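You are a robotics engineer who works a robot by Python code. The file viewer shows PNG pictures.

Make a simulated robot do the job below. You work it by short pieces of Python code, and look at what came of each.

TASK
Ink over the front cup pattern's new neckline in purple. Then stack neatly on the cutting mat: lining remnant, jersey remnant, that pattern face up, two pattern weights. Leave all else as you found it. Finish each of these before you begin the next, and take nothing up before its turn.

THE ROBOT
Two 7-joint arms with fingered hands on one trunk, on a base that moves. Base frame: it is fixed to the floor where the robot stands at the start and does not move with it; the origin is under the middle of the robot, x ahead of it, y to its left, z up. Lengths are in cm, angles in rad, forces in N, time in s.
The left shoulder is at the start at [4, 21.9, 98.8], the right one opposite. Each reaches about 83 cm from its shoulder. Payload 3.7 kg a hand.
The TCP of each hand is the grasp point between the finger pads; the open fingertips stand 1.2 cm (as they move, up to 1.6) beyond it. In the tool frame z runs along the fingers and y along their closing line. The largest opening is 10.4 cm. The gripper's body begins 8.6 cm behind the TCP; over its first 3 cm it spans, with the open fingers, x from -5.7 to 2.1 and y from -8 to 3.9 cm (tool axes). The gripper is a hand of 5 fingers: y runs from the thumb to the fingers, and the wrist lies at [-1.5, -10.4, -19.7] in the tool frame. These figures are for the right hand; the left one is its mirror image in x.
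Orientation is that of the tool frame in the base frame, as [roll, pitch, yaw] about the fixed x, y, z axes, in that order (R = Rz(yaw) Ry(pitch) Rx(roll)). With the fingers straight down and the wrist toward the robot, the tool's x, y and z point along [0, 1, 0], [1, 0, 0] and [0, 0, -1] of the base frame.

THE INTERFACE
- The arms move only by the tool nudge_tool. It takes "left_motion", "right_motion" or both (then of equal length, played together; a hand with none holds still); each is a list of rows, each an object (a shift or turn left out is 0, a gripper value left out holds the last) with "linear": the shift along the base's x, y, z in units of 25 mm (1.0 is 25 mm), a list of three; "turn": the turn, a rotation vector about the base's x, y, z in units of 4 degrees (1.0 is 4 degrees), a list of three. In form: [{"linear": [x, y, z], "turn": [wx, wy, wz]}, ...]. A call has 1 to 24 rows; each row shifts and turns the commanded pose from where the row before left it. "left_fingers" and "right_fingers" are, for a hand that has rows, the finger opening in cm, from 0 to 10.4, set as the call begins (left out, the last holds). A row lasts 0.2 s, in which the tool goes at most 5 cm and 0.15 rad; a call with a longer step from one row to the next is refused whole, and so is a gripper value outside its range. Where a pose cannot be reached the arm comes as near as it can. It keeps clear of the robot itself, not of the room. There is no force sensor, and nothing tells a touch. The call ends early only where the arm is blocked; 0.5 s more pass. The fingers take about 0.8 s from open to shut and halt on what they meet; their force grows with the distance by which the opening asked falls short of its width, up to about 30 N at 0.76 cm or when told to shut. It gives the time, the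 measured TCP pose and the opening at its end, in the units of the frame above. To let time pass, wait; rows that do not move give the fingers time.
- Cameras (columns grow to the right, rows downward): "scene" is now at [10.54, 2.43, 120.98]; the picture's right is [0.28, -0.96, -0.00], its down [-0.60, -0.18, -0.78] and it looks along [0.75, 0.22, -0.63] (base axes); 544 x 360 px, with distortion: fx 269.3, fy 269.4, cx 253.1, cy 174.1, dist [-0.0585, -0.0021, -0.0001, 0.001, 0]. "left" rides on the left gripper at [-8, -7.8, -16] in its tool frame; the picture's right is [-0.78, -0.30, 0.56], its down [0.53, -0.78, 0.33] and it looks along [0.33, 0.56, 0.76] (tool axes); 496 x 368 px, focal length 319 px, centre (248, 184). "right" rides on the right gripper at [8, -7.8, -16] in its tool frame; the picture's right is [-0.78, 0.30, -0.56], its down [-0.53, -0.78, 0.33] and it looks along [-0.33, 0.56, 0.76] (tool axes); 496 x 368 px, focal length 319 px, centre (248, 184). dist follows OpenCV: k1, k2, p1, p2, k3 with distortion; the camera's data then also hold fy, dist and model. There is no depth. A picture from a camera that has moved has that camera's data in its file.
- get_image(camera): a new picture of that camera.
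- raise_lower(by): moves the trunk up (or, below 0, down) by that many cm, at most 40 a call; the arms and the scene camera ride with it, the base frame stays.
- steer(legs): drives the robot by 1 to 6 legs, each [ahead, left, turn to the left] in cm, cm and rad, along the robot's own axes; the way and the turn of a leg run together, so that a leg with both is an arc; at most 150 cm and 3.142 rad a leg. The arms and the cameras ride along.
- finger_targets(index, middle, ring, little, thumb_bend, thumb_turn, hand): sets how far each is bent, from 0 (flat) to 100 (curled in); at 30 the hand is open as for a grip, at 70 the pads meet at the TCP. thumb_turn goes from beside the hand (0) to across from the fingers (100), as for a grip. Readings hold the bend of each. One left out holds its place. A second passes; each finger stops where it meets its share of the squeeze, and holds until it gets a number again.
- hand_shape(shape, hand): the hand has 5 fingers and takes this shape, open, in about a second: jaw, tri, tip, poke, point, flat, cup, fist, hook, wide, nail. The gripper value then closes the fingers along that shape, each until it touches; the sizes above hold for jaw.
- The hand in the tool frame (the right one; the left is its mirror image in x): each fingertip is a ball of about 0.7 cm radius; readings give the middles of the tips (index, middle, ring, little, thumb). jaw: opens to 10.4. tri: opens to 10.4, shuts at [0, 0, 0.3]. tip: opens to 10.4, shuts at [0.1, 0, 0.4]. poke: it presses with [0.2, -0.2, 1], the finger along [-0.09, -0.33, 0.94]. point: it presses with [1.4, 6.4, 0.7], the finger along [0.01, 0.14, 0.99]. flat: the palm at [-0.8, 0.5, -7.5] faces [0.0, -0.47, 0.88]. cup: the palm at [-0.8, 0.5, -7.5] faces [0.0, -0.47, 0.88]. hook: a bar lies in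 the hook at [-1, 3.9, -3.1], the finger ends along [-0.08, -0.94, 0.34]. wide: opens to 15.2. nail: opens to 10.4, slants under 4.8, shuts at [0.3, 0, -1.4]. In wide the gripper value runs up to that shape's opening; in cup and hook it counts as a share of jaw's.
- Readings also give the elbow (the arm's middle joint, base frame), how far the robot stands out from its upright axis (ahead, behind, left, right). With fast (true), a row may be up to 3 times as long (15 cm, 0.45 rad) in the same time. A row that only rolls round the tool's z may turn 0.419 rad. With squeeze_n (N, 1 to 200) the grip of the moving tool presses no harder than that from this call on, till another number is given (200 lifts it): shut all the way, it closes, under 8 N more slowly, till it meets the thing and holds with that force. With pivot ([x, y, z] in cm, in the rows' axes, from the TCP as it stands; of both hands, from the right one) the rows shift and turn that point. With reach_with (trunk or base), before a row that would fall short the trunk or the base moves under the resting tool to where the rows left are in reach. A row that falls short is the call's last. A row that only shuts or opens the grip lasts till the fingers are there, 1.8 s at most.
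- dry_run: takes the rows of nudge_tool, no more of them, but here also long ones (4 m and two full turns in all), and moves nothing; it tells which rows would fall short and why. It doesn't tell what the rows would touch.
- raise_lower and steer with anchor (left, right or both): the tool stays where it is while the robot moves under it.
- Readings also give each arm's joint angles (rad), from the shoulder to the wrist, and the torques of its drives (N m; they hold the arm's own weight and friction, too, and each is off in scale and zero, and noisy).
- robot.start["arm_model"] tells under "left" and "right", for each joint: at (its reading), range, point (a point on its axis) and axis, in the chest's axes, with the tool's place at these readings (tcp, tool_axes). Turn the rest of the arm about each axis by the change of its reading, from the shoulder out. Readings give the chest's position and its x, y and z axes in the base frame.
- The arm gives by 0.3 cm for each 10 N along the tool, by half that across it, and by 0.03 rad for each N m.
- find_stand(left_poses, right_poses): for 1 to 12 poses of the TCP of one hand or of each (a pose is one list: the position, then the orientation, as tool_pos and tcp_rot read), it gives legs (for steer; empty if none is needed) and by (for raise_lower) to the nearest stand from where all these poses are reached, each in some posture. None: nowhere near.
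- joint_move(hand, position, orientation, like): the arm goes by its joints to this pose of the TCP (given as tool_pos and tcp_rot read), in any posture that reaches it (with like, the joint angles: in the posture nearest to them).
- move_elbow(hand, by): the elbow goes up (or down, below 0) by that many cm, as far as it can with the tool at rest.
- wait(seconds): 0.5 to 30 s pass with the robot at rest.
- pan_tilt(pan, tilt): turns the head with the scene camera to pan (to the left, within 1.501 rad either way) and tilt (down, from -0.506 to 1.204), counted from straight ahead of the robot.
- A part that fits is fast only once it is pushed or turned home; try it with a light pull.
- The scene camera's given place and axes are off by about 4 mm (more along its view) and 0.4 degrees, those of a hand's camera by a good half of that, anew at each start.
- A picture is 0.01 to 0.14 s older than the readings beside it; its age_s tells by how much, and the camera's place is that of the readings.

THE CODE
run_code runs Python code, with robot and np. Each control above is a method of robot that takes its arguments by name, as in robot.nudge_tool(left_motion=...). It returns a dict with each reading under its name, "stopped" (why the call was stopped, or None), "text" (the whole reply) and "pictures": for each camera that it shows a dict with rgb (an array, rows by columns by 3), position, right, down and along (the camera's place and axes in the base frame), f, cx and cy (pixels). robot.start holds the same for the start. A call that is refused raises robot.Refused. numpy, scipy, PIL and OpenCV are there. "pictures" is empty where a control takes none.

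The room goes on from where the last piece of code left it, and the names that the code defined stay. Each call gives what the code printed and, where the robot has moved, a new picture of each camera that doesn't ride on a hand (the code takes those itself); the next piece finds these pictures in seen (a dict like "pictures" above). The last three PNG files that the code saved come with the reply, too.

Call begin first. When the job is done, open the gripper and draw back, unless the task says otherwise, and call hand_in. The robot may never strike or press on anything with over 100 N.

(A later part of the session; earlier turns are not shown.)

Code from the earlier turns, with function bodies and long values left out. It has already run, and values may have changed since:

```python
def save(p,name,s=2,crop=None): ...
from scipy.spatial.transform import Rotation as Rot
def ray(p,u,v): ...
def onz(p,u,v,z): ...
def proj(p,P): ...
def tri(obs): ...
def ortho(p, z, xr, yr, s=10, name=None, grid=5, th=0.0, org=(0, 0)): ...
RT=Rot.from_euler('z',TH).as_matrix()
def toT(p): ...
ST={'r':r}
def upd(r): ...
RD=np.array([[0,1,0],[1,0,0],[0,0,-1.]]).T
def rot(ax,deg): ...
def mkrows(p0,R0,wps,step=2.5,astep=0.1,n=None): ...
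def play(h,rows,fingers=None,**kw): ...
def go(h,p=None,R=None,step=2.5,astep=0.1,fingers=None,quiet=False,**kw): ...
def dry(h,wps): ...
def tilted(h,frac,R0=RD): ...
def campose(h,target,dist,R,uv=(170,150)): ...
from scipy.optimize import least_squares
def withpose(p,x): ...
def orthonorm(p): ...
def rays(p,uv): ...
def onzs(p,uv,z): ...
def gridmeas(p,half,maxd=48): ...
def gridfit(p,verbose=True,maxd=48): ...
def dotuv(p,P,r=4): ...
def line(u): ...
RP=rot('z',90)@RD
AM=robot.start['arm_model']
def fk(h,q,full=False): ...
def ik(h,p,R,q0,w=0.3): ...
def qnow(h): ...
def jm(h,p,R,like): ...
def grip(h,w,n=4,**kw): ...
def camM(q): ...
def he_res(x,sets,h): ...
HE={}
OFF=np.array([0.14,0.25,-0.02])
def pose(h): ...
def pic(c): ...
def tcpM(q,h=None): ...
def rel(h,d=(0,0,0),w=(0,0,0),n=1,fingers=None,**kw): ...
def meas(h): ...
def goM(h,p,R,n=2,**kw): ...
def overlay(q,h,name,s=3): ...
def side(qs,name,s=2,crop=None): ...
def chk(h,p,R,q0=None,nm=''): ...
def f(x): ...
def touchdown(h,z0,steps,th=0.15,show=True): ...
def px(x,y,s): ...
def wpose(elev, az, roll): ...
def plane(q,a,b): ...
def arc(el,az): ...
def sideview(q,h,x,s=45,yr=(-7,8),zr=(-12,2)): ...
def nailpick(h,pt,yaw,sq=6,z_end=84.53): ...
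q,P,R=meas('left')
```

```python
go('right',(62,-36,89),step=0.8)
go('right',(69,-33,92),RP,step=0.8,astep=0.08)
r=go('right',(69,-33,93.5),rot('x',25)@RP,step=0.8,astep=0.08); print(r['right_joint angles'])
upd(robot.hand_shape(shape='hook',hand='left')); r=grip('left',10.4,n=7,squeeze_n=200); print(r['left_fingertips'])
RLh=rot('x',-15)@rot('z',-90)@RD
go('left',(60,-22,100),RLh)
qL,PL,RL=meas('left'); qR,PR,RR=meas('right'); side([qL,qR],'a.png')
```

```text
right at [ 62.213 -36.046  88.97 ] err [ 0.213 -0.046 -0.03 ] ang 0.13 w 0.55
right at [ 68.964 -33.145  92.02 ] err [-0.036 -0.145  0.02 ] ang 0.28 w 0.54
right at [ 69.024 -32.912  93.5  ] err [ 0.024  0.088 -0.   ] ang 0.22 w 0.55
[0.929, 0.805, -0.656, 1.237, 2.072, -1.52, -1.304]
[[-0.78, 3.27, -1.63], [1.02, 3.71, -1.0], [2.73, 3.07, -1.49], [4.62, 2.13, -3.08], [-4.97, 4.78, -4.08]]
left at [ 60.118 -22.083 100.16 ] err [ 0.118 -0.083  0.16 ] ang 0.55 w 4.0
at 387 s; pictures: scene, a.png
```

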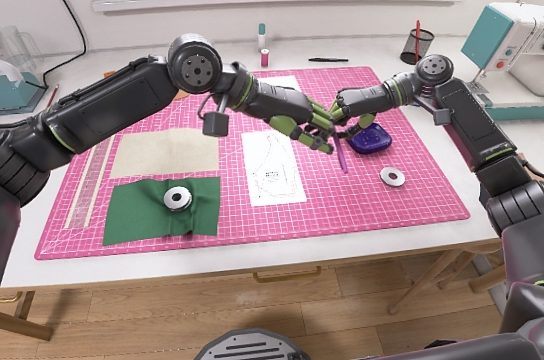

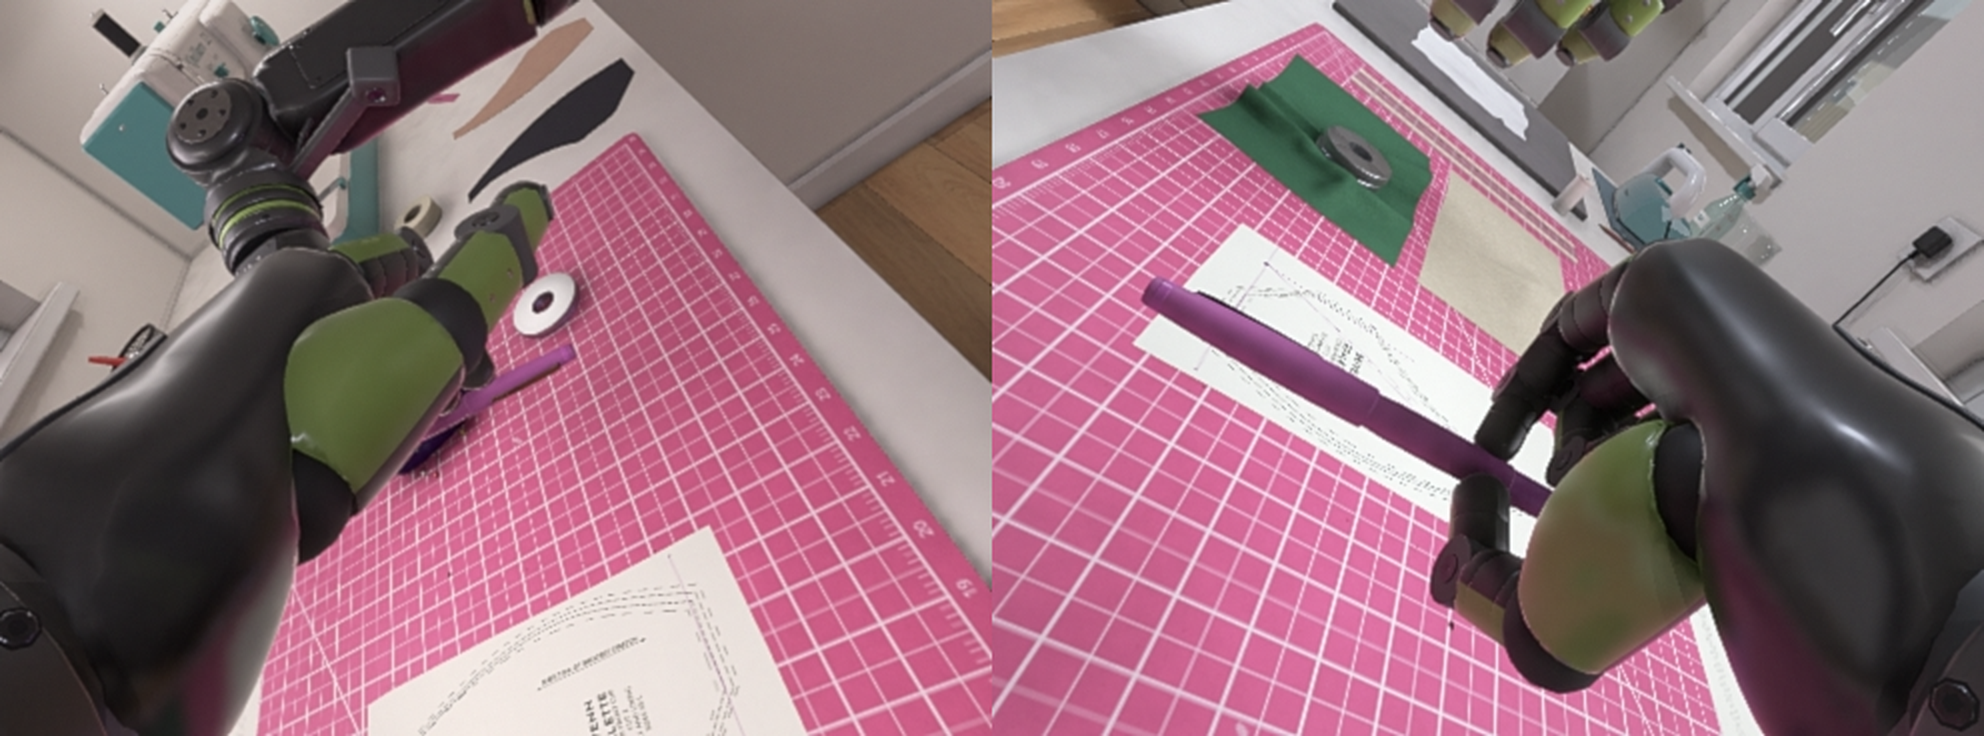

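```python
E,e=tri([(qL,*px(573,353,2)),(qR,*px(157,291,2))]); pin=PR+RR@[0.3,-0.15,-1.2]; print(E,e,pin,np.linalg.norm(pin-E))
ax=(pin-E)/np.linalg.norm(pin-E)
y=RLh[:,1]-ax*(ax@RLh[:,1]); y/=np.linalg.norm(y); Rg=np.stack([ax,y,np.cross(ax,y)],1)
Rg=Rg@rot('z',3)
def Lpose(xe,yy,zz): return E-Rg@np.array([xe,yy,zz])
print(Lpose(-2,0.85,-6.3),Rg.T@ax); chk('left',Lpose(-2,0.85,-6.3),Rg)
go('left',Lpose(8,0.4,-5.3)+[0,4,6],Rg)
goM('left',Lpose(7,0.4,-5.3),Rg,step=1.2)
print(ST['r']['left_joint angles'],RT.T@np.array(ST['r']['left_elbow']))
side([pic('left'),pic('right')],'a.png')
```

```text
[ 59.058 -33.123  93.437] [0.045, 0.045] [ 68.655 -33.643  94.501] 9.669654062738303
[ 61.728 -34.138  87.416] [ 0.999 -0.052 -0.   ]
 left [ 1.19 -0.06 -1.39  1.23  1.52 -0.78 -0.64] 0.01 elbow [ 51.5   7.7 103.3]
left at [ 51.742 -29.31   93.1  ] err [ 0.036 -0.039 -0.157] ang 0.27 w 4.0
M [ 52.702 -33.409  87.375] err [ 0.009 -0.033 -0.005] rot [-0.028 -0.172  0.172]
[1.178, 0.033, -1.499, 1.634, 1.185, -0.742, -0.168] [ 51.182  10.858 102.84 ]
at 391 s; pictures: scene, a.png
```

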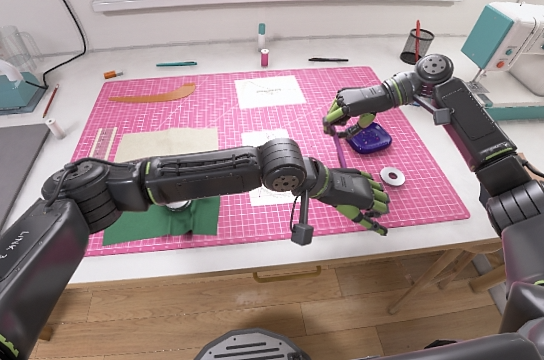

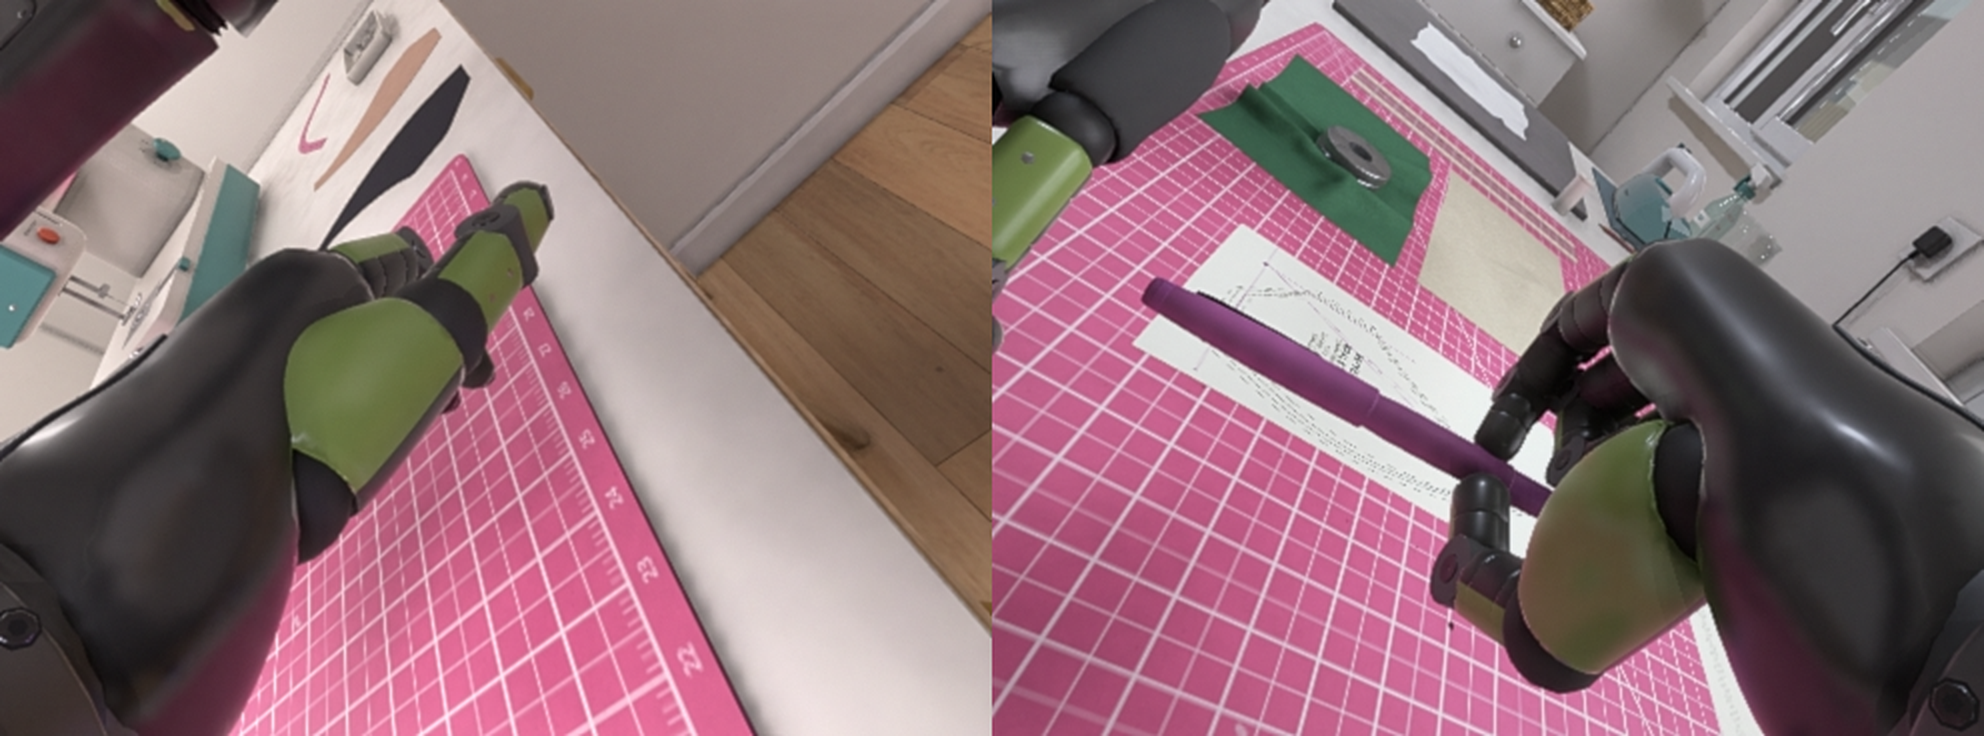

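```python
go('left',Lpose(2.5,0.4,-5.4),Rg,step=0.8); q1=pic('right')
go('left',Lpose(-1.7,0.5,-5.6),Rg,step=0.6); q2=pic('right')
side([q1,q2],'a.png'); save(pic('scene'),'b.png',5,(250,60,450,220))
```

```text
left at [ 56.956 -33.694  87.91 ] err [-0.188  0.176  0.072] ang 0.46 w 4.0
left at [ 61.222 -34.539  88.34 ] err [-0.098 -0.276  0.203] ang 0.35 w 4.0
at 395 s; pictures: scene, a.png, b.png
```

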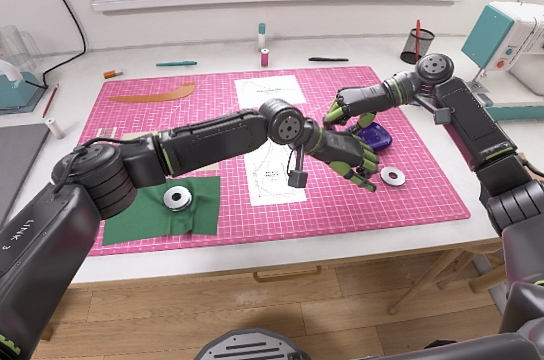

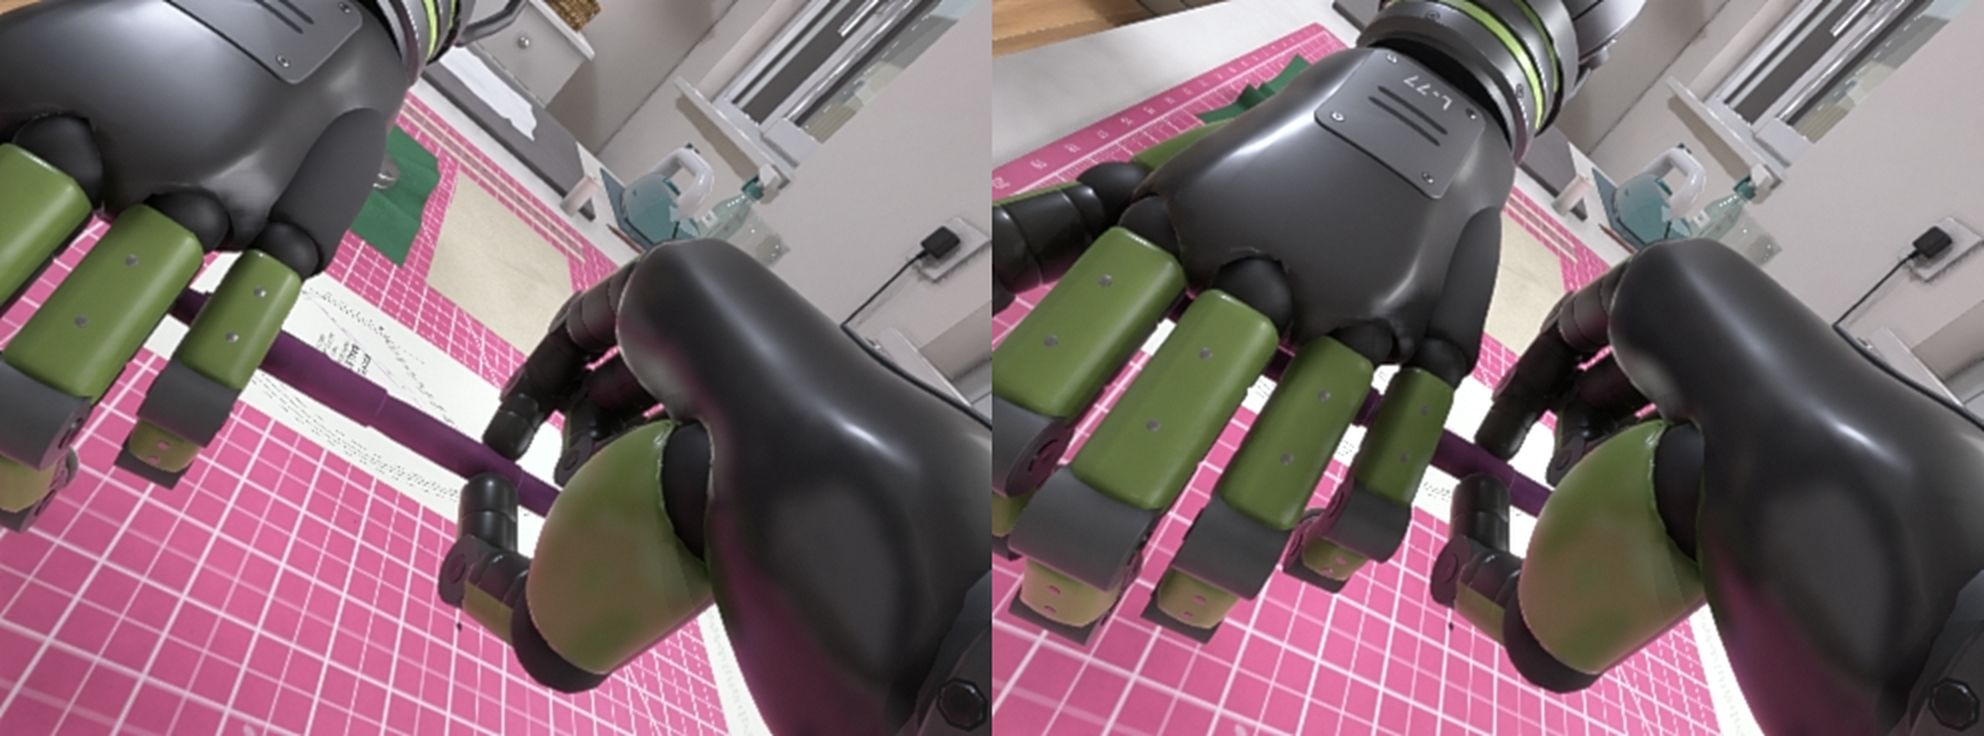

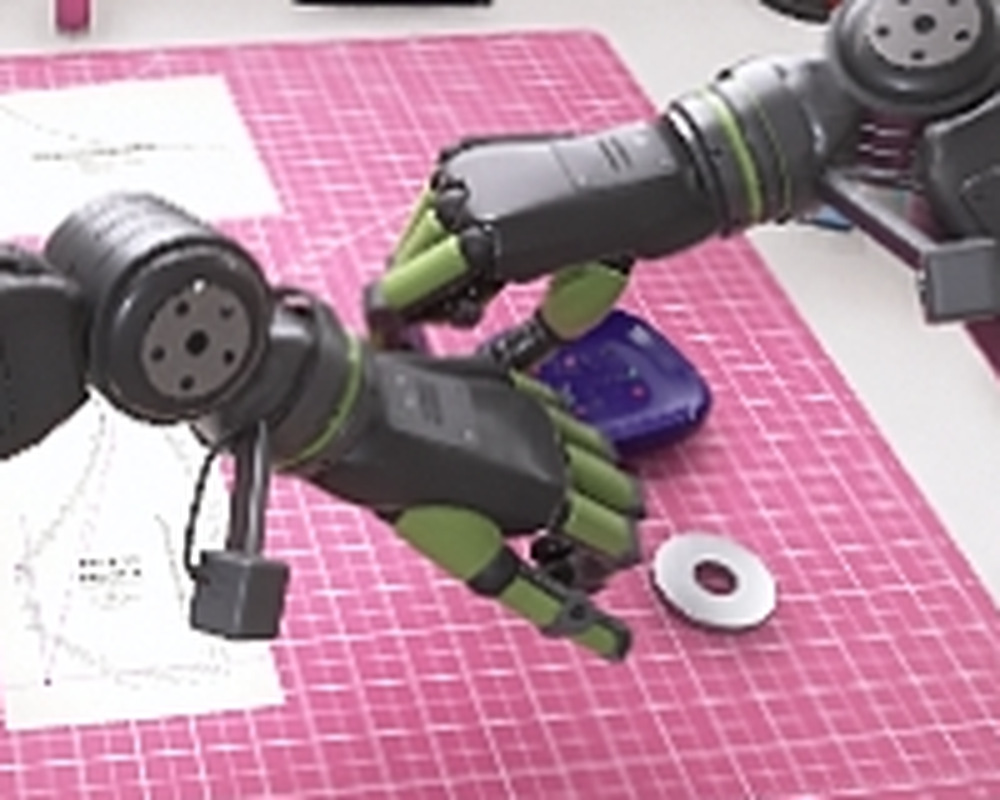

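```python
qL=goM('left',Lpose(-1.8,0.9,-6.45),Rg,step=0.4)
qs=[]
for w in (5,2.0):
    r=grip('left',w,n=6); print(r['left_grip_width'],r['left_fingertips'],r['left_bend'])
qs.append(pic('right'))
r=grip('left',0,n=8,squeeze_n=20); print(r['left_grip_width'],r['left_fingertips'],r['left_bend'],r['right_grip_width'])
qs.append(pic('right')); side(qs,'a.png')
```

```text
M [ 61.639 -34.105  87.14 ] err [ 0.088  0.003 -0.095] rot [ 0.104 -0.083  0.232]
1.91 [[-0.75, 1.09, -3.4], [1.03, 1.18, -2.98], [2.76, 0.83, -3.47], [4.46, 0.34, -4.62], [-4.97, 4.78, -4.08]] [81.0, 79.0, 80.0, 83.0, 75.0, 14.0]
0.8 [[-0.69, 0.42, -4.65], [0.97, 0.51, -4.22], [2.61, 0.11, -4.8], [4.41, -0.12, -5.62], [-4.86, 4.8, -4.11]] [90.0, 88.0, 89.0, 90.0, 75.0, 14.0]
0.28 [[-0.71, 0.38, -5.4], [0.93, 0.42, -5.08], [2.74, 0.12, -5.5], [4.29, -0.11, -5.71], [-3.85, 5.31, -4.32]] [96.0, 94.0, 94.0, 92.0, 80.0, 13.0] 0.55
at 402 s; pictures: scene, a.png
```

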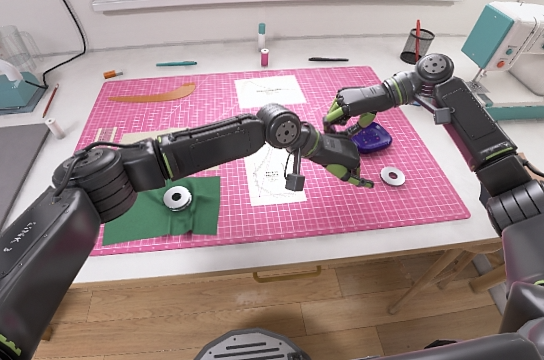

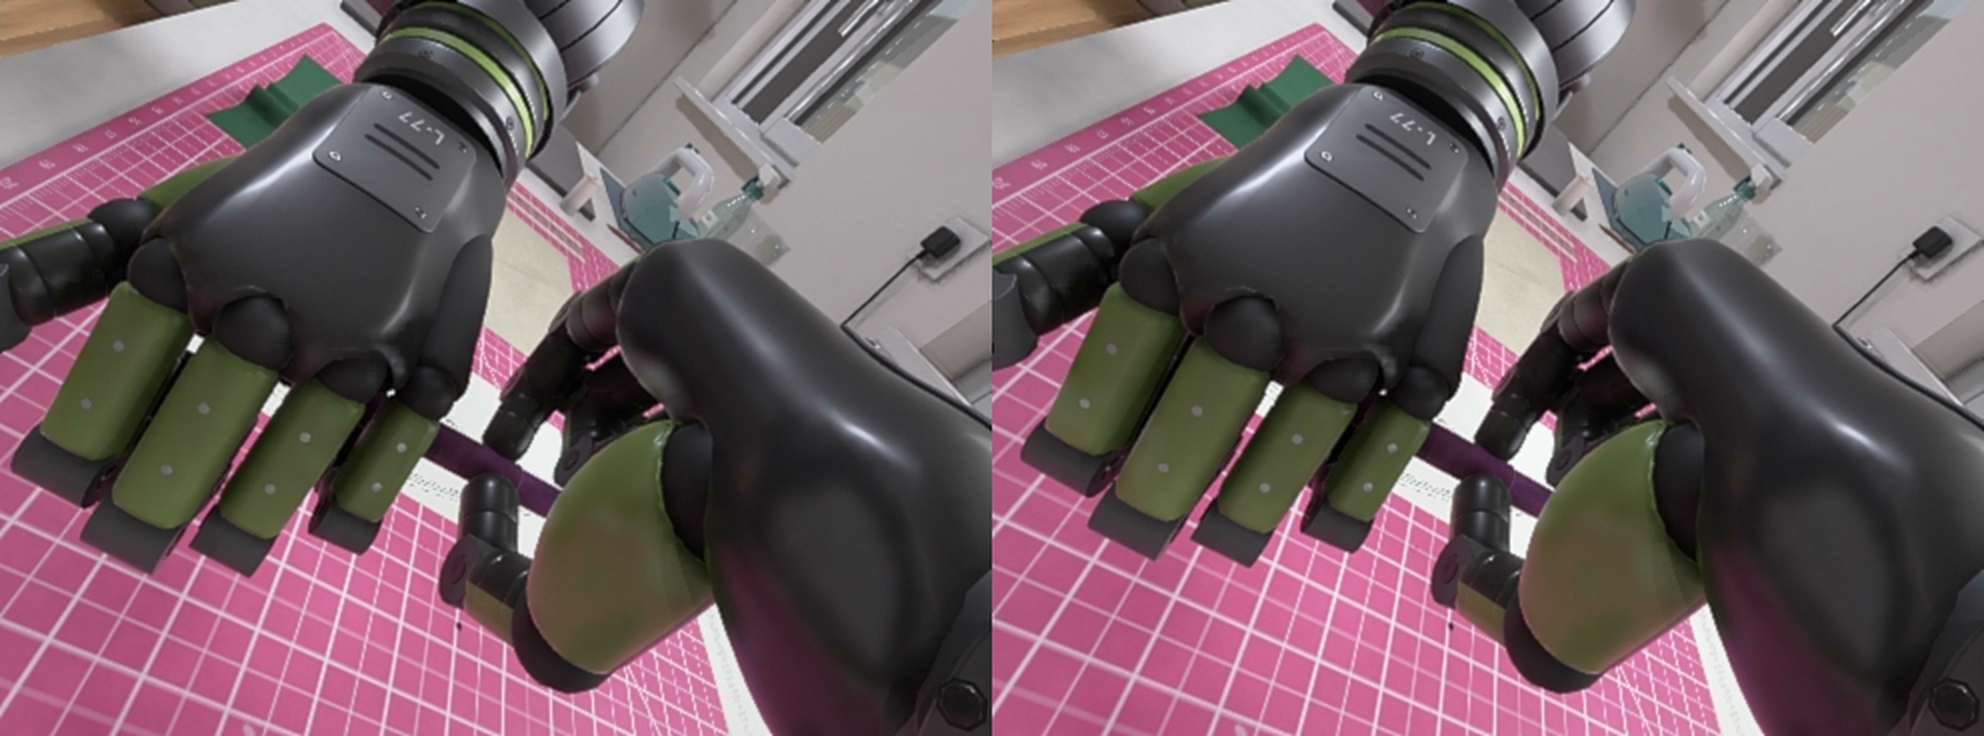

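```python
grip('right',2.4,n=4)
PR,RR=pose('right'); rel('right',-3*RR[:,2]+[1,0,0],n=4); rel('right',(1,-5,2),n=4)
r=grip('left',0,n=6,squeeze_n=200); print(r['left_grip_width'],r['left_fingertips'],r['left_bend'])
q1=pic('right'); r=upd(robot.wait(seconds=5)); print(r['left_fingertips'],r['left_bend']); q2=pic('right'); side([q1,q2],'a.png')
```

```text
0.03 [[-0.76, -0.13, -6.47], [0.94, -0.33, -6.87], [2.69, -0.41, -7.12], [4.39, -0.48, -6.63], [-3.85, 5.31, -4.32]] [100.0, 100.0, 100.0, 99.0, 80.0, 13.0]
[[-0.76, -0.13, -6.47], [1.06, -0.3, -6.74], [2.84, -0.56, -7.49], [4.31, -0.54, -7.3], [-3.85, 5.31, -4.32]] [100.0, 100.0, 100.0, 100.0, 80.0, 13.0]
at 413 s; pictures: scene, a.png
```

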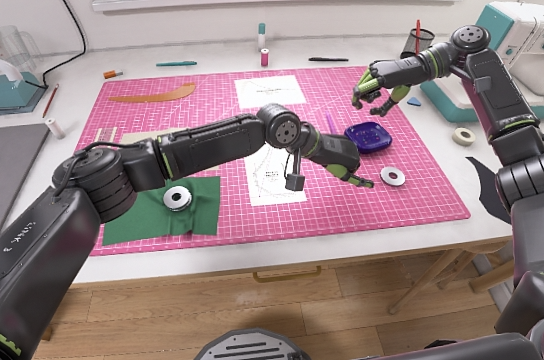

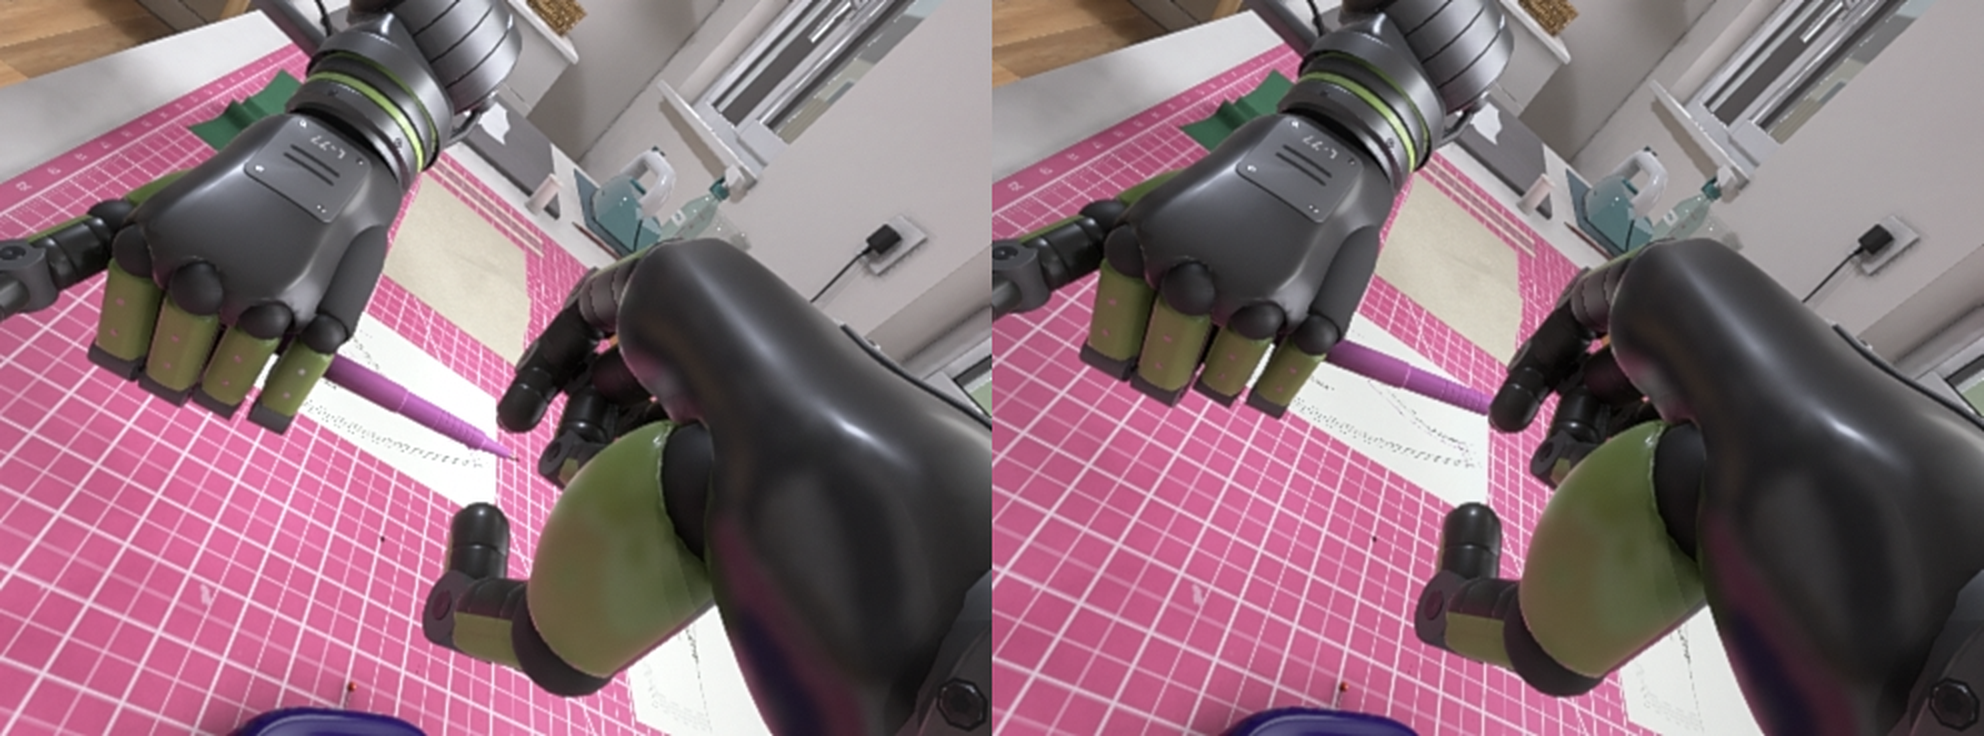

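```python
qa=gridfit(pic('right'))
go('right',(76,-40,92),rot('x',35)@RP)
qb=gridfit(pic('right')); r=ST['r']; print(r['left_fingertips'],r['left_bend'])
qL,PL,RL=meas('left')
side([qa,qb],'a.png'); save(pic('scene'),'b.png',5,(250,60,450,220))
```

```text
n 210 inl 208 med 0.0026 dp [-0.09  -0.023 -0.029] dr deg [-0.029 -0.014 -0.095]
right at [ 74.741 -39.805  93.47 ] err [-1.259  0.195  1.47 ] ang 2.38 w 2.49
n 234 inl 234 med 0.0032 dp [ 0.019 -0.031 -0.052] dr deg [0.028 0.061 0.065]
[[-0.76, -0.13, -6.47], [1.06, -0.3, -6.74], [2.84, -0.56, -7.49], [4.31, -0.54, -7.3], [-3.85, 5.31, -4.32]] [100.0, 100.0, 100.0, 100.0, 80.0, 13.0]
at 415 s; pictures: scene, a.png, b.png
```

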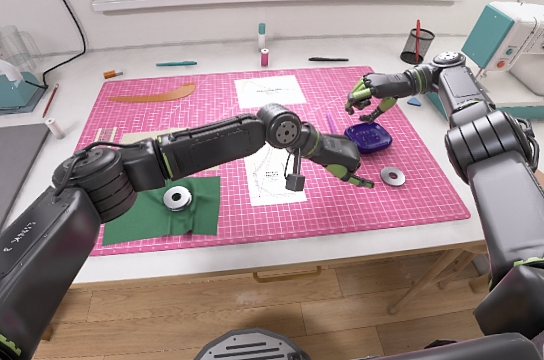

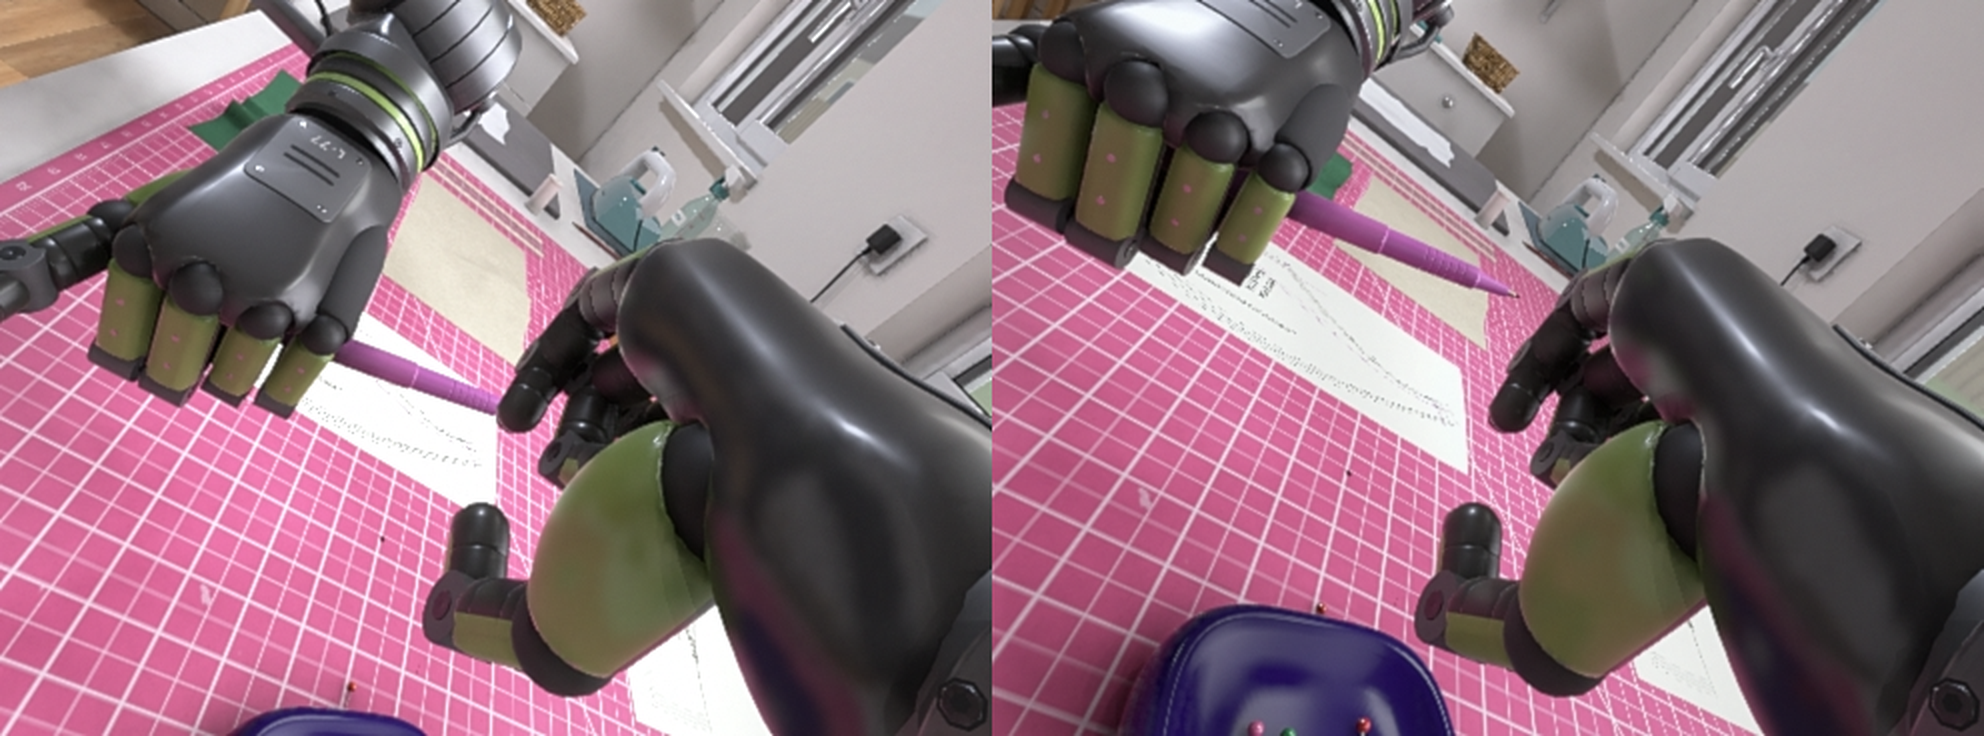

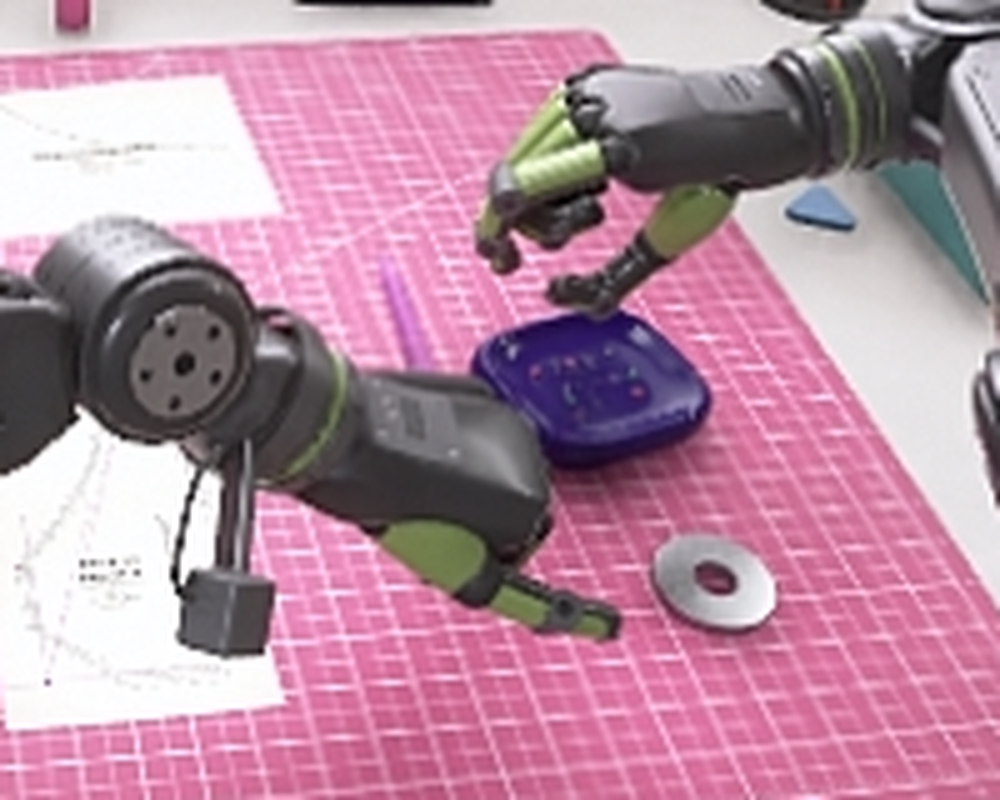

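```python
sc=pic('scene')
ring,e=tri([(qa,*px(416,378,2)),(qb,*px(394,242,2))]); print(RL.T@(ring-PL),e)
t,e=tri([(sc,250+385.5/5-.5,60+252.5/5-.5),(qb,*px(530,298,2))]); print(RL.T@(t-PL),e,np.linalg.norm(t-ring))
a=RL.T@(t-ring); a/=np.linalg.norm(a); print(a)
for x in (4.4,2.7,1,-0.8): 
    p=RL.T@(t-PL); print(x,p+(x-p[0])/a[0]*a)
print('end',p-15.95*a)
```

```text
[ 8.569 -0.019 -7.859] [0.011, 0.011]
[13.908 -1.403 -8.547] [0.157, 0.157] 5.558180607445437
[ 0.961 -0.249 -0.124]
4.4 [ 4.4    1.061 -7.321]
2.7 [ 2.7    1.501 -7.102]
1 [ 1.     1.942 -6.883]
-0.8 [-0.8    2.408 -6.651]
end [-1.413  2.567 -6.572]
at 415 s; pictures: none, as the robot has not moved
```

```python
TIP=np.array([13.95,-0.7,-8.55]); AX=np.array([0.985,-0.12,-0.13]); AX/=np.linalg.norm(AX)
RH0=np.stack([[0,0,-1],[1,0,0],[0,-1,0]],1).astype(float)
Rw=rot('y',15)@rot('z',-5)@rot('x',5)@RH0
print('pen dir',Rw@AX,'tip rel',Rw@TIP,'cam',Rw@(HE['left'][0]-TIP),'wrist',Rw@(np.array([1.5,-10.4,-19.7])-TIP))
for u in (60.5,70,79): chk('left',np.array([u,line(u),85.35])-Rw@TIP,Rw)
go('right',(68,-52,98),rot('x',15)@RP)
upd(robot.hand_shape(shape='hook',hand='right')); rel('right',(0,0,0),squeeze_n=200)
for i in range(2): r=upd(robot.finger_targets(hand='right',index=32,middle=32,ring=32,little=32))
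print(r['right_fingertips'])
p0,R0=pose('left')
dry('left',[(p0+[0,2,10],R0),(np.array([64,-30,89])-Rw@TIP,Rw)])
```

```text
pen dir [-0.348  0.225 -0.91 ] tip rel [ -3.258   9.757 -12.743] cam [-0.547  6.329 23.554] wrist [-5.029 10.83  15.194]
 left [ 0.28 -0.21 -0.41  1.84  0.67 -1.01  1.13] 0.02 elbow [32.2  4.3 85.5]
 left [ 0.65 -0.12 -0.57  1.38  0.89 -0.73  1.17] 0.03 elbow [42.3  6.8 90.7]
 left [ 1.19 -0.03 -1.27  0.78  2.16 -0.31  0.62] 0.02 elbow [ 51.6   8.6 103.4]
right at [ 67.695 -52.051  98.17 ] err [-0.305 -0.051  0.17 ] ang 0.42 w 2.49
[[0.6, 3.7, 0.43], [-1.06, 5.71, 0.41], [-2.75, 5.76, 0.01], [-4.5, 3.74, -1.5], [4.9, 4.92, -4.19]]
every row is in reach
left fingertips at the last pose, as now bent (base frame): [[74.7, -12.8, 103.1], [74.0, -12.6, 101.5], [73.2, -11.9, 99.8], [72.8, -12.1, 98.3], [81.0, -14.0, 104.6]]
at 422 s; pictures: scene
```

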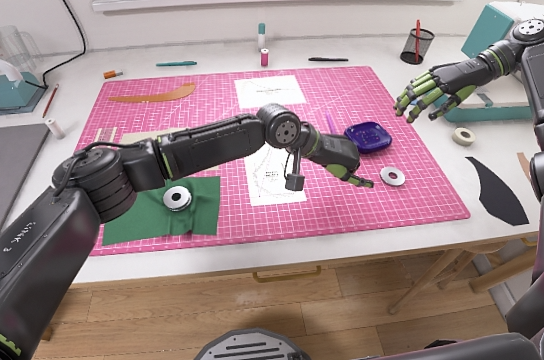

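```python
Rw=rot('y',15)@rot('z',-5)@rot('x',2)@RH0
go('left',p0+[2,0,10],R0,step=1.2)
p1,R1_=pose('left'); p2=np.array([64,-32,90])-Rw@TIP
w=Rot.from_matrix(Rw@R1_.T).as_rotvec()
print([np.round(p1+(p2-p1)*s+Rot.from_rotvec(w*s).as_matrix()@R1_@TIP,1).tolist() for s in np.linspace(0,1,6)])
r=go('left',p2,Rw,step=1.0,astep=0.08); print(r['left_joint angles'],RT.T@np.array(r['left_elbow']),r['left_fingertips'])
for i in range(2): r=upd(robot.finger_targets(hand='right',index=32,middle=32,ring=32,little=32))
print(r['right_fingertips'])
qL=gridfit(pic('left'),maxd=60); qR=gridfit(pic('right')); side([qL,qR],'a.png')
```

```text
left at [ 63.451 -33.962  97.22 ] err [-0.053 -0.049  0.07 ] ang 0.21 w 0.03
[[76.5, -32.5, 107.0], [78.9, -29.5, 102.8], [78.3, -27.4, 97.8], [75.0, -26.9, 93.4], [69.9, -28.5, 90.5], [64.0, -32.0, 90.0]]
left at [ 67.389 -41.013 103.28 ] err [-0.056  0.045  0.079] ang 0.43 w 0.03
[1.623, -0.106, -1.948, 1.386, 2.878, 0.463, 0.705] [ 53.324   6.775 115.22 ] [[-0.76, -0.13, -6.47], [1.06, -0.3, -6.74], [2.84, -0.56, -7.49], [4.31, -0.54, -7.3], [-3.85, 5.31, -4.32]]
[[0.58, 5.63, 0.31], [-1.06, 5.71, 0.41], [-2.75, 5.76, 0.01], [-4.74, 5.41, -1.74], [4.9, 4.92, -4.19]]
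n 344 inl 344 med 0.0047 dp [-0.026 -0.127 -0.14 ] dr deg [ 0.006 -0.096  0.107]
Traceback (most recent call last):
  File "code68", line 10, in <module>
    qL=gridfit(pic('left'),maxd=60); qR=gridfit(pic('right')); side([qL,qR],'a.png')
                                        ~~~~~~~^^^^^^^^^^^^^^
  File "code11", line 50, in gridfit
    s=least_squares(res,x,loss='cauchy',f_scale=0.1 if half>0.7 else 0.03); x=s.x
  File "code11", line 48, in res
    q=withpose(p,x); P=onzs(q,m[:,:2],ZM); d=np.linalg.norm(P-q['position'],axis=1)
                              ~^^^^^^
IndexError: too many indices for array: array is 1-dimensional, but 2 were indexed
at 433 s; pictures: scene
```

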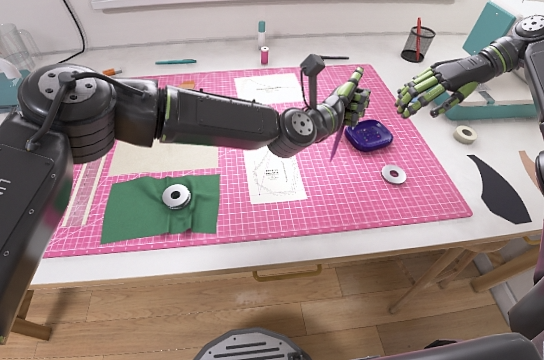

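```python
qR=pic('right'); side([qL,qR],'a.png'); print(pose('right'),ST['r']['right_joint angles'])
```

```text
(array([ 67.689, -51.966,  98.13 ]), array([[-1.   , -0.006, -0.   ],
       [-0.006,  0.967,  0.256],
       [-0.001,  0.256, -0.967]])) [1.302, 0.909, -0.796, 0.702, 1.957, -1.965, -1.609]
at 433 s; pictures: a.png
```

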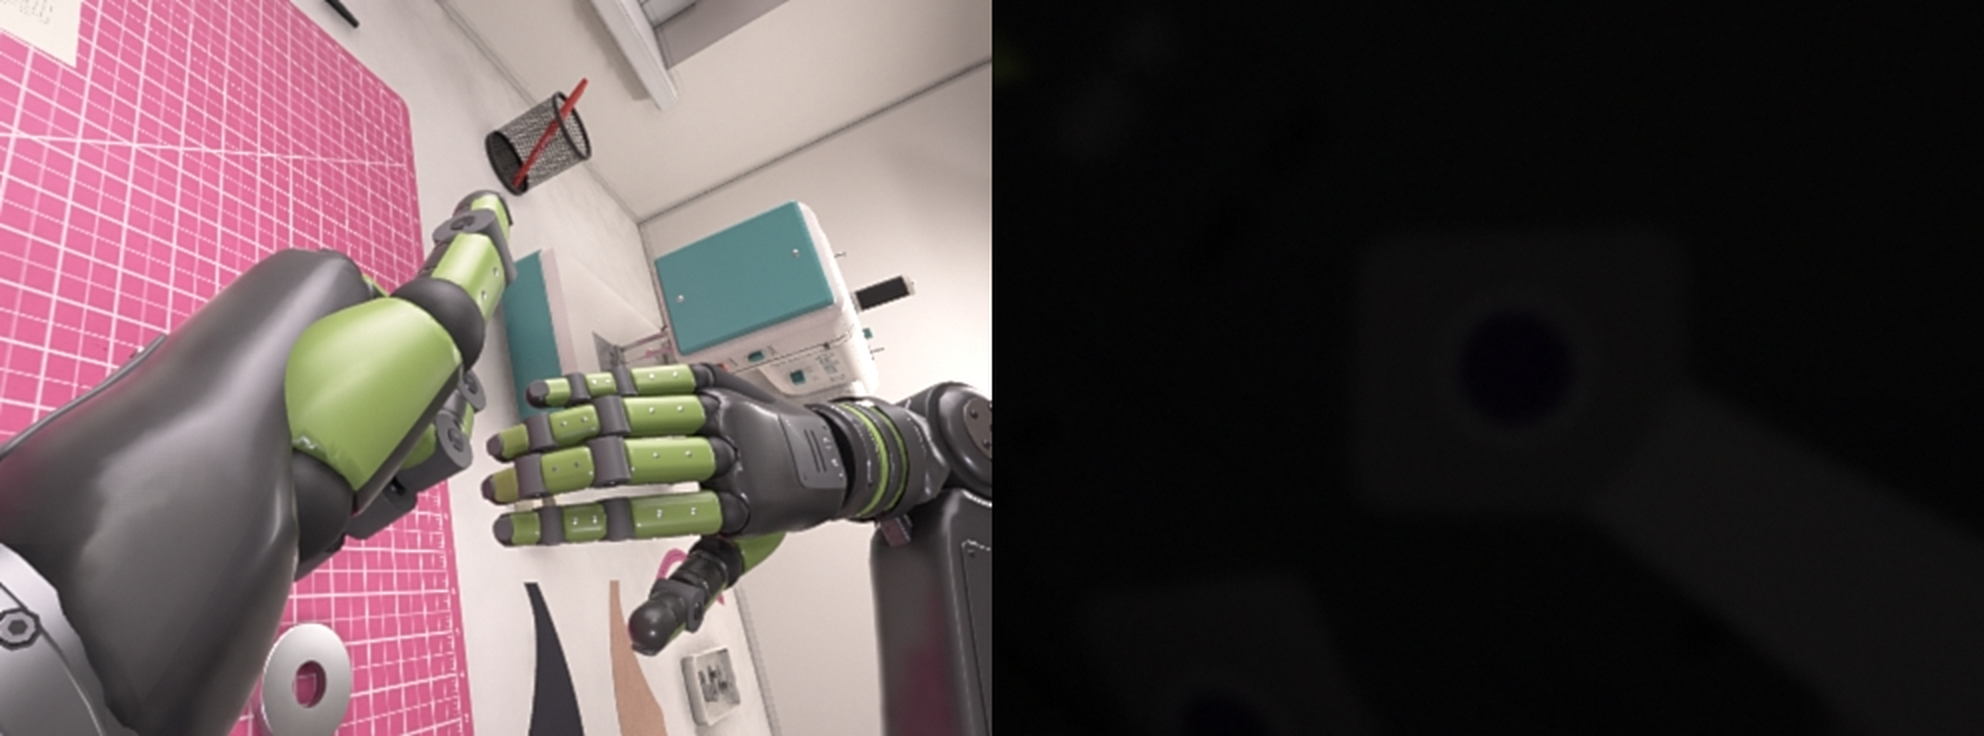

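```python
r=go('right',(62,-54,96),rot('x',10)@rot('z',45)@RD); print(r['right_joint angles'])
def wposeL(yaw,lean,az=-14):
    d=-np.array([np.sin(np.radians(lean))*np.cos(np.radians(az)),np.sin(np.radians(lean))*np.sin(np.radians(az)),np.cos(np.radians(lean))])
    R0=rot('z',yaw)@RH0; a=R0@AX; c=np.cross(a,d)
    return Rot.from_rotvec(c/np.linalg.norm(c)*np.arccos(a@d)).as_matrix()@R0
for yaw in (30,45,60):
    Rw=wposeL(yaw,18); print(yaw,'tip rel',Rw@TIP,'cam',Rw@(HE['left'][0]-TIP),'wrist',Rw@(np.array([1.5,-10.4,-19.7])-TIP))
    for u in (60.5,70,79): chk('left',np.array([u,line(u),85.35])-Rw@TIP,Rw,np.array([1.2,.3,-1.3,1.6,2.5,.8,.7]))
```

```text
right at [ 61.865 -54.277  96.06 ] err [-0.135 -0.277  0.06 ] ang 0.27 w 4.77
[0.731, 1.466, -0.66, 1.492, 2.133, -1.192, -0.86]
30 tip rel [ -6.726   7.356 -12.994] cam [-6.979  2.509 23.241] wrist [-12.18    4.447  14.328]
 left [ 1.17  0.24 -1.69  1.92  2.82  1.31  0.06] 0.01 elbow [ 50.5  17.  102.4]
 left [ 1.17  0.11 -1.57  1.5   2.86  1.01  0.03] 0.01 elbow [ 51.1  12.9 102.6]
 left [ 1.22 -0.05 -1.53  1.03  2.86  0.68  0.07] 0.02 elbow [ 51.6   8.  104.1]
45 tip rel [ -8.17    6.525 -12.604] cam [-7.601 -1.046 23.158] wrist [-13.029   0.282  14.268]
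 left [ 1.11  0.11 -1.64  1.82  2.8   1.58 -0.05] 0.01 elbow [ 50.2  12.9 100.5]
 left [ 1.16 -0.02 -1.57  1.4   2.86  1.28 -0.02] 0.01 elbow [ 50.9   8.9 102.3]
 left [ 1.2  -0.18 -1.5   0.9   2.86  0.93  0.  ] 0.01 elbow [ 50.7   3.9 103.9]
60 tip rel [ -9.378   5.344 -12.316] cam [-7.349 -4.634 22.796] wrist [-12.851  -3.954  13.879]
 left [ 1.06 -0.02 -1.6   1.68  2.74  1.8  -0.13] 0.01 elbow [49.4  8.8 99.2]
 left [ 1.11 -0.16 -1.51  1.22  2.79  1.48 -0.1 ] 0.01 elbow [ 49.7   4.3 101.2]
 left [ 1.17 -0.38 -1.39  0.61  2.72  1.08 -0.05] 0.02 elbow [ 48.4  -2.1 103.8]
at 436 s; pictures: scene
```

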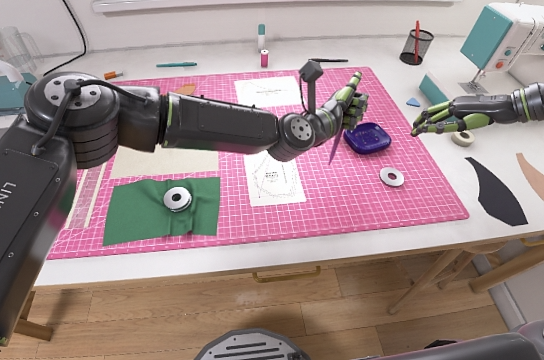

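```python
def ike(h,p,R,q0,ez,dv=0):
    rg=np.array(AM[h]['range']); p=np.array(p)-OFF-[0,dv,0]
    def res(q):
        a,B,pt=fk(h,q,True); return np.r_[a-p,20*Rot.from_matrix(B@R.T).as_rotvec(),0.02*(q-q0),0.1*(pt[3][2]-ez)]
    s=least_squares(res,np.clip(q0,rg[:,0]+.01,rg[:,1]-.01),bounds=(rg[:,0],rg[:,1])); return s.x,np.linalg.norm(s.fun[:6]),fk(h,s.x,True)[2][3]+[0,dv,0]
np.set_printoptions(precision=2)
print(RT.T@np.array(ST['r']['chest position']))
for dv,yaw,q0 in [(0,30,[1.2,.3,-1.3,1.6,2.5,.8,0]),(0,30,[1.2,.3,-1.3,1.6,0,-.8,2.8]),(-15,-20,[1.2,.3,-1.3,1.6,.5,-.8,0]),(-15,-35,[1.2,.3,-1.3,1.6,.5,-.8,0])]:
    Rw=wposeL(yaw,18); print(dv,yaw,'tip rel',Rw@TIP,'cam',Rw@(HE['left'][0]-TIP),'along',Rw@HE['left'][1][:,2])
    for u in (60.5,70,79): print('  ',*ike('left',np.array([u,line(u),85.35])-Rw@TIP,Rw,np.array(q0),100,dv))
```

```text
[ 18.04 -10.52 114.73]
0 30 tip rel [ -6.73   7.36 -12.99] cam [-6.98  2.51 23.24] along [ 0.81 -0.37 -0.46]
   [ 1.08  0.24 -1.6   1.92  2.79  1.28 -0.03] 2.0930516046344275e-05 [ 49.34  17.22 100.  ]
   [ 1.08  0.1  -1.45  1.5   2.82  0.97 -0.09] 1.3698866382895424e-05 [ 49.92  12.73 100.  ]
   [ 1.06 -0.08 -1.23  1.03  2.79  0.63 -0.21] 3.504622649144017e-05 [ 49.62   7.14 100.  ]
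0 30 tip rel [ -6.73   7.36 -12.99] cam [-6.98  2.51 23.24] along [ 0.81 -0.37 -0.46]
   [ 0.98  0.24 -1.5   1.92 -0.39 -1.24  3.  ] 0.05205434717623365 [47.86 17.16 97.51]
   [ 1.04  0.1  -1.4   1.5  -0.33 -0.96  3.  ] 0.02230426965566107 [49.36 12.56 98.98]
   [ 1.06 -0.08 -1.23  1.03 -0.36 -0.63  2.93] 4.1157534270450396e-05 [ 49.62   7.13 100.  ]
-15 -20 tip rel [ -1.42   7.11 -14.69] cam [ 0.54 11.39 21.57] along [ 0.23 -0.92 -0.32]
   [ 0.77  0.88 -1.12  1.87  2.77 -0.34  0.09] 0.0002211635427332814 [37.54 19.72 99.99]
   [ 0.96  0.62 -1.18  1.46  2.76 -0.48  0.13] 0.00017184661718331272 [44.28 13.33 99.99]
   [ 1.03  0.31 -0.99  0.9   2.55 -0.78  0.18] 0.00011974790145375348 [48.73  4.59 99.99]
-15 -35 tip rel [ -0.08   6.13 -15.19] cam [ 3.89 12.48 20.6 ] along [-0.01 -0.97 -0.25]
   [ 0.82  0.82 -1.13  1.69  2.86 -0.72  0.06] 0.0012439403396379536 [39.26 18.41 99.92]
   [ 0.99  0.53 -1.16  1.22  2.82 -0.88  0.1 ] 0.00010733904687436929 [45.88 10.96 99.99]
   [ 1.08 -0.03 -0.02  0.38  1.66 -1.45  0.16] 0.0924199086839062 [ 50.76  -4.48 101.67]
at 436 s; pictures: none, as the robot has not moved
```

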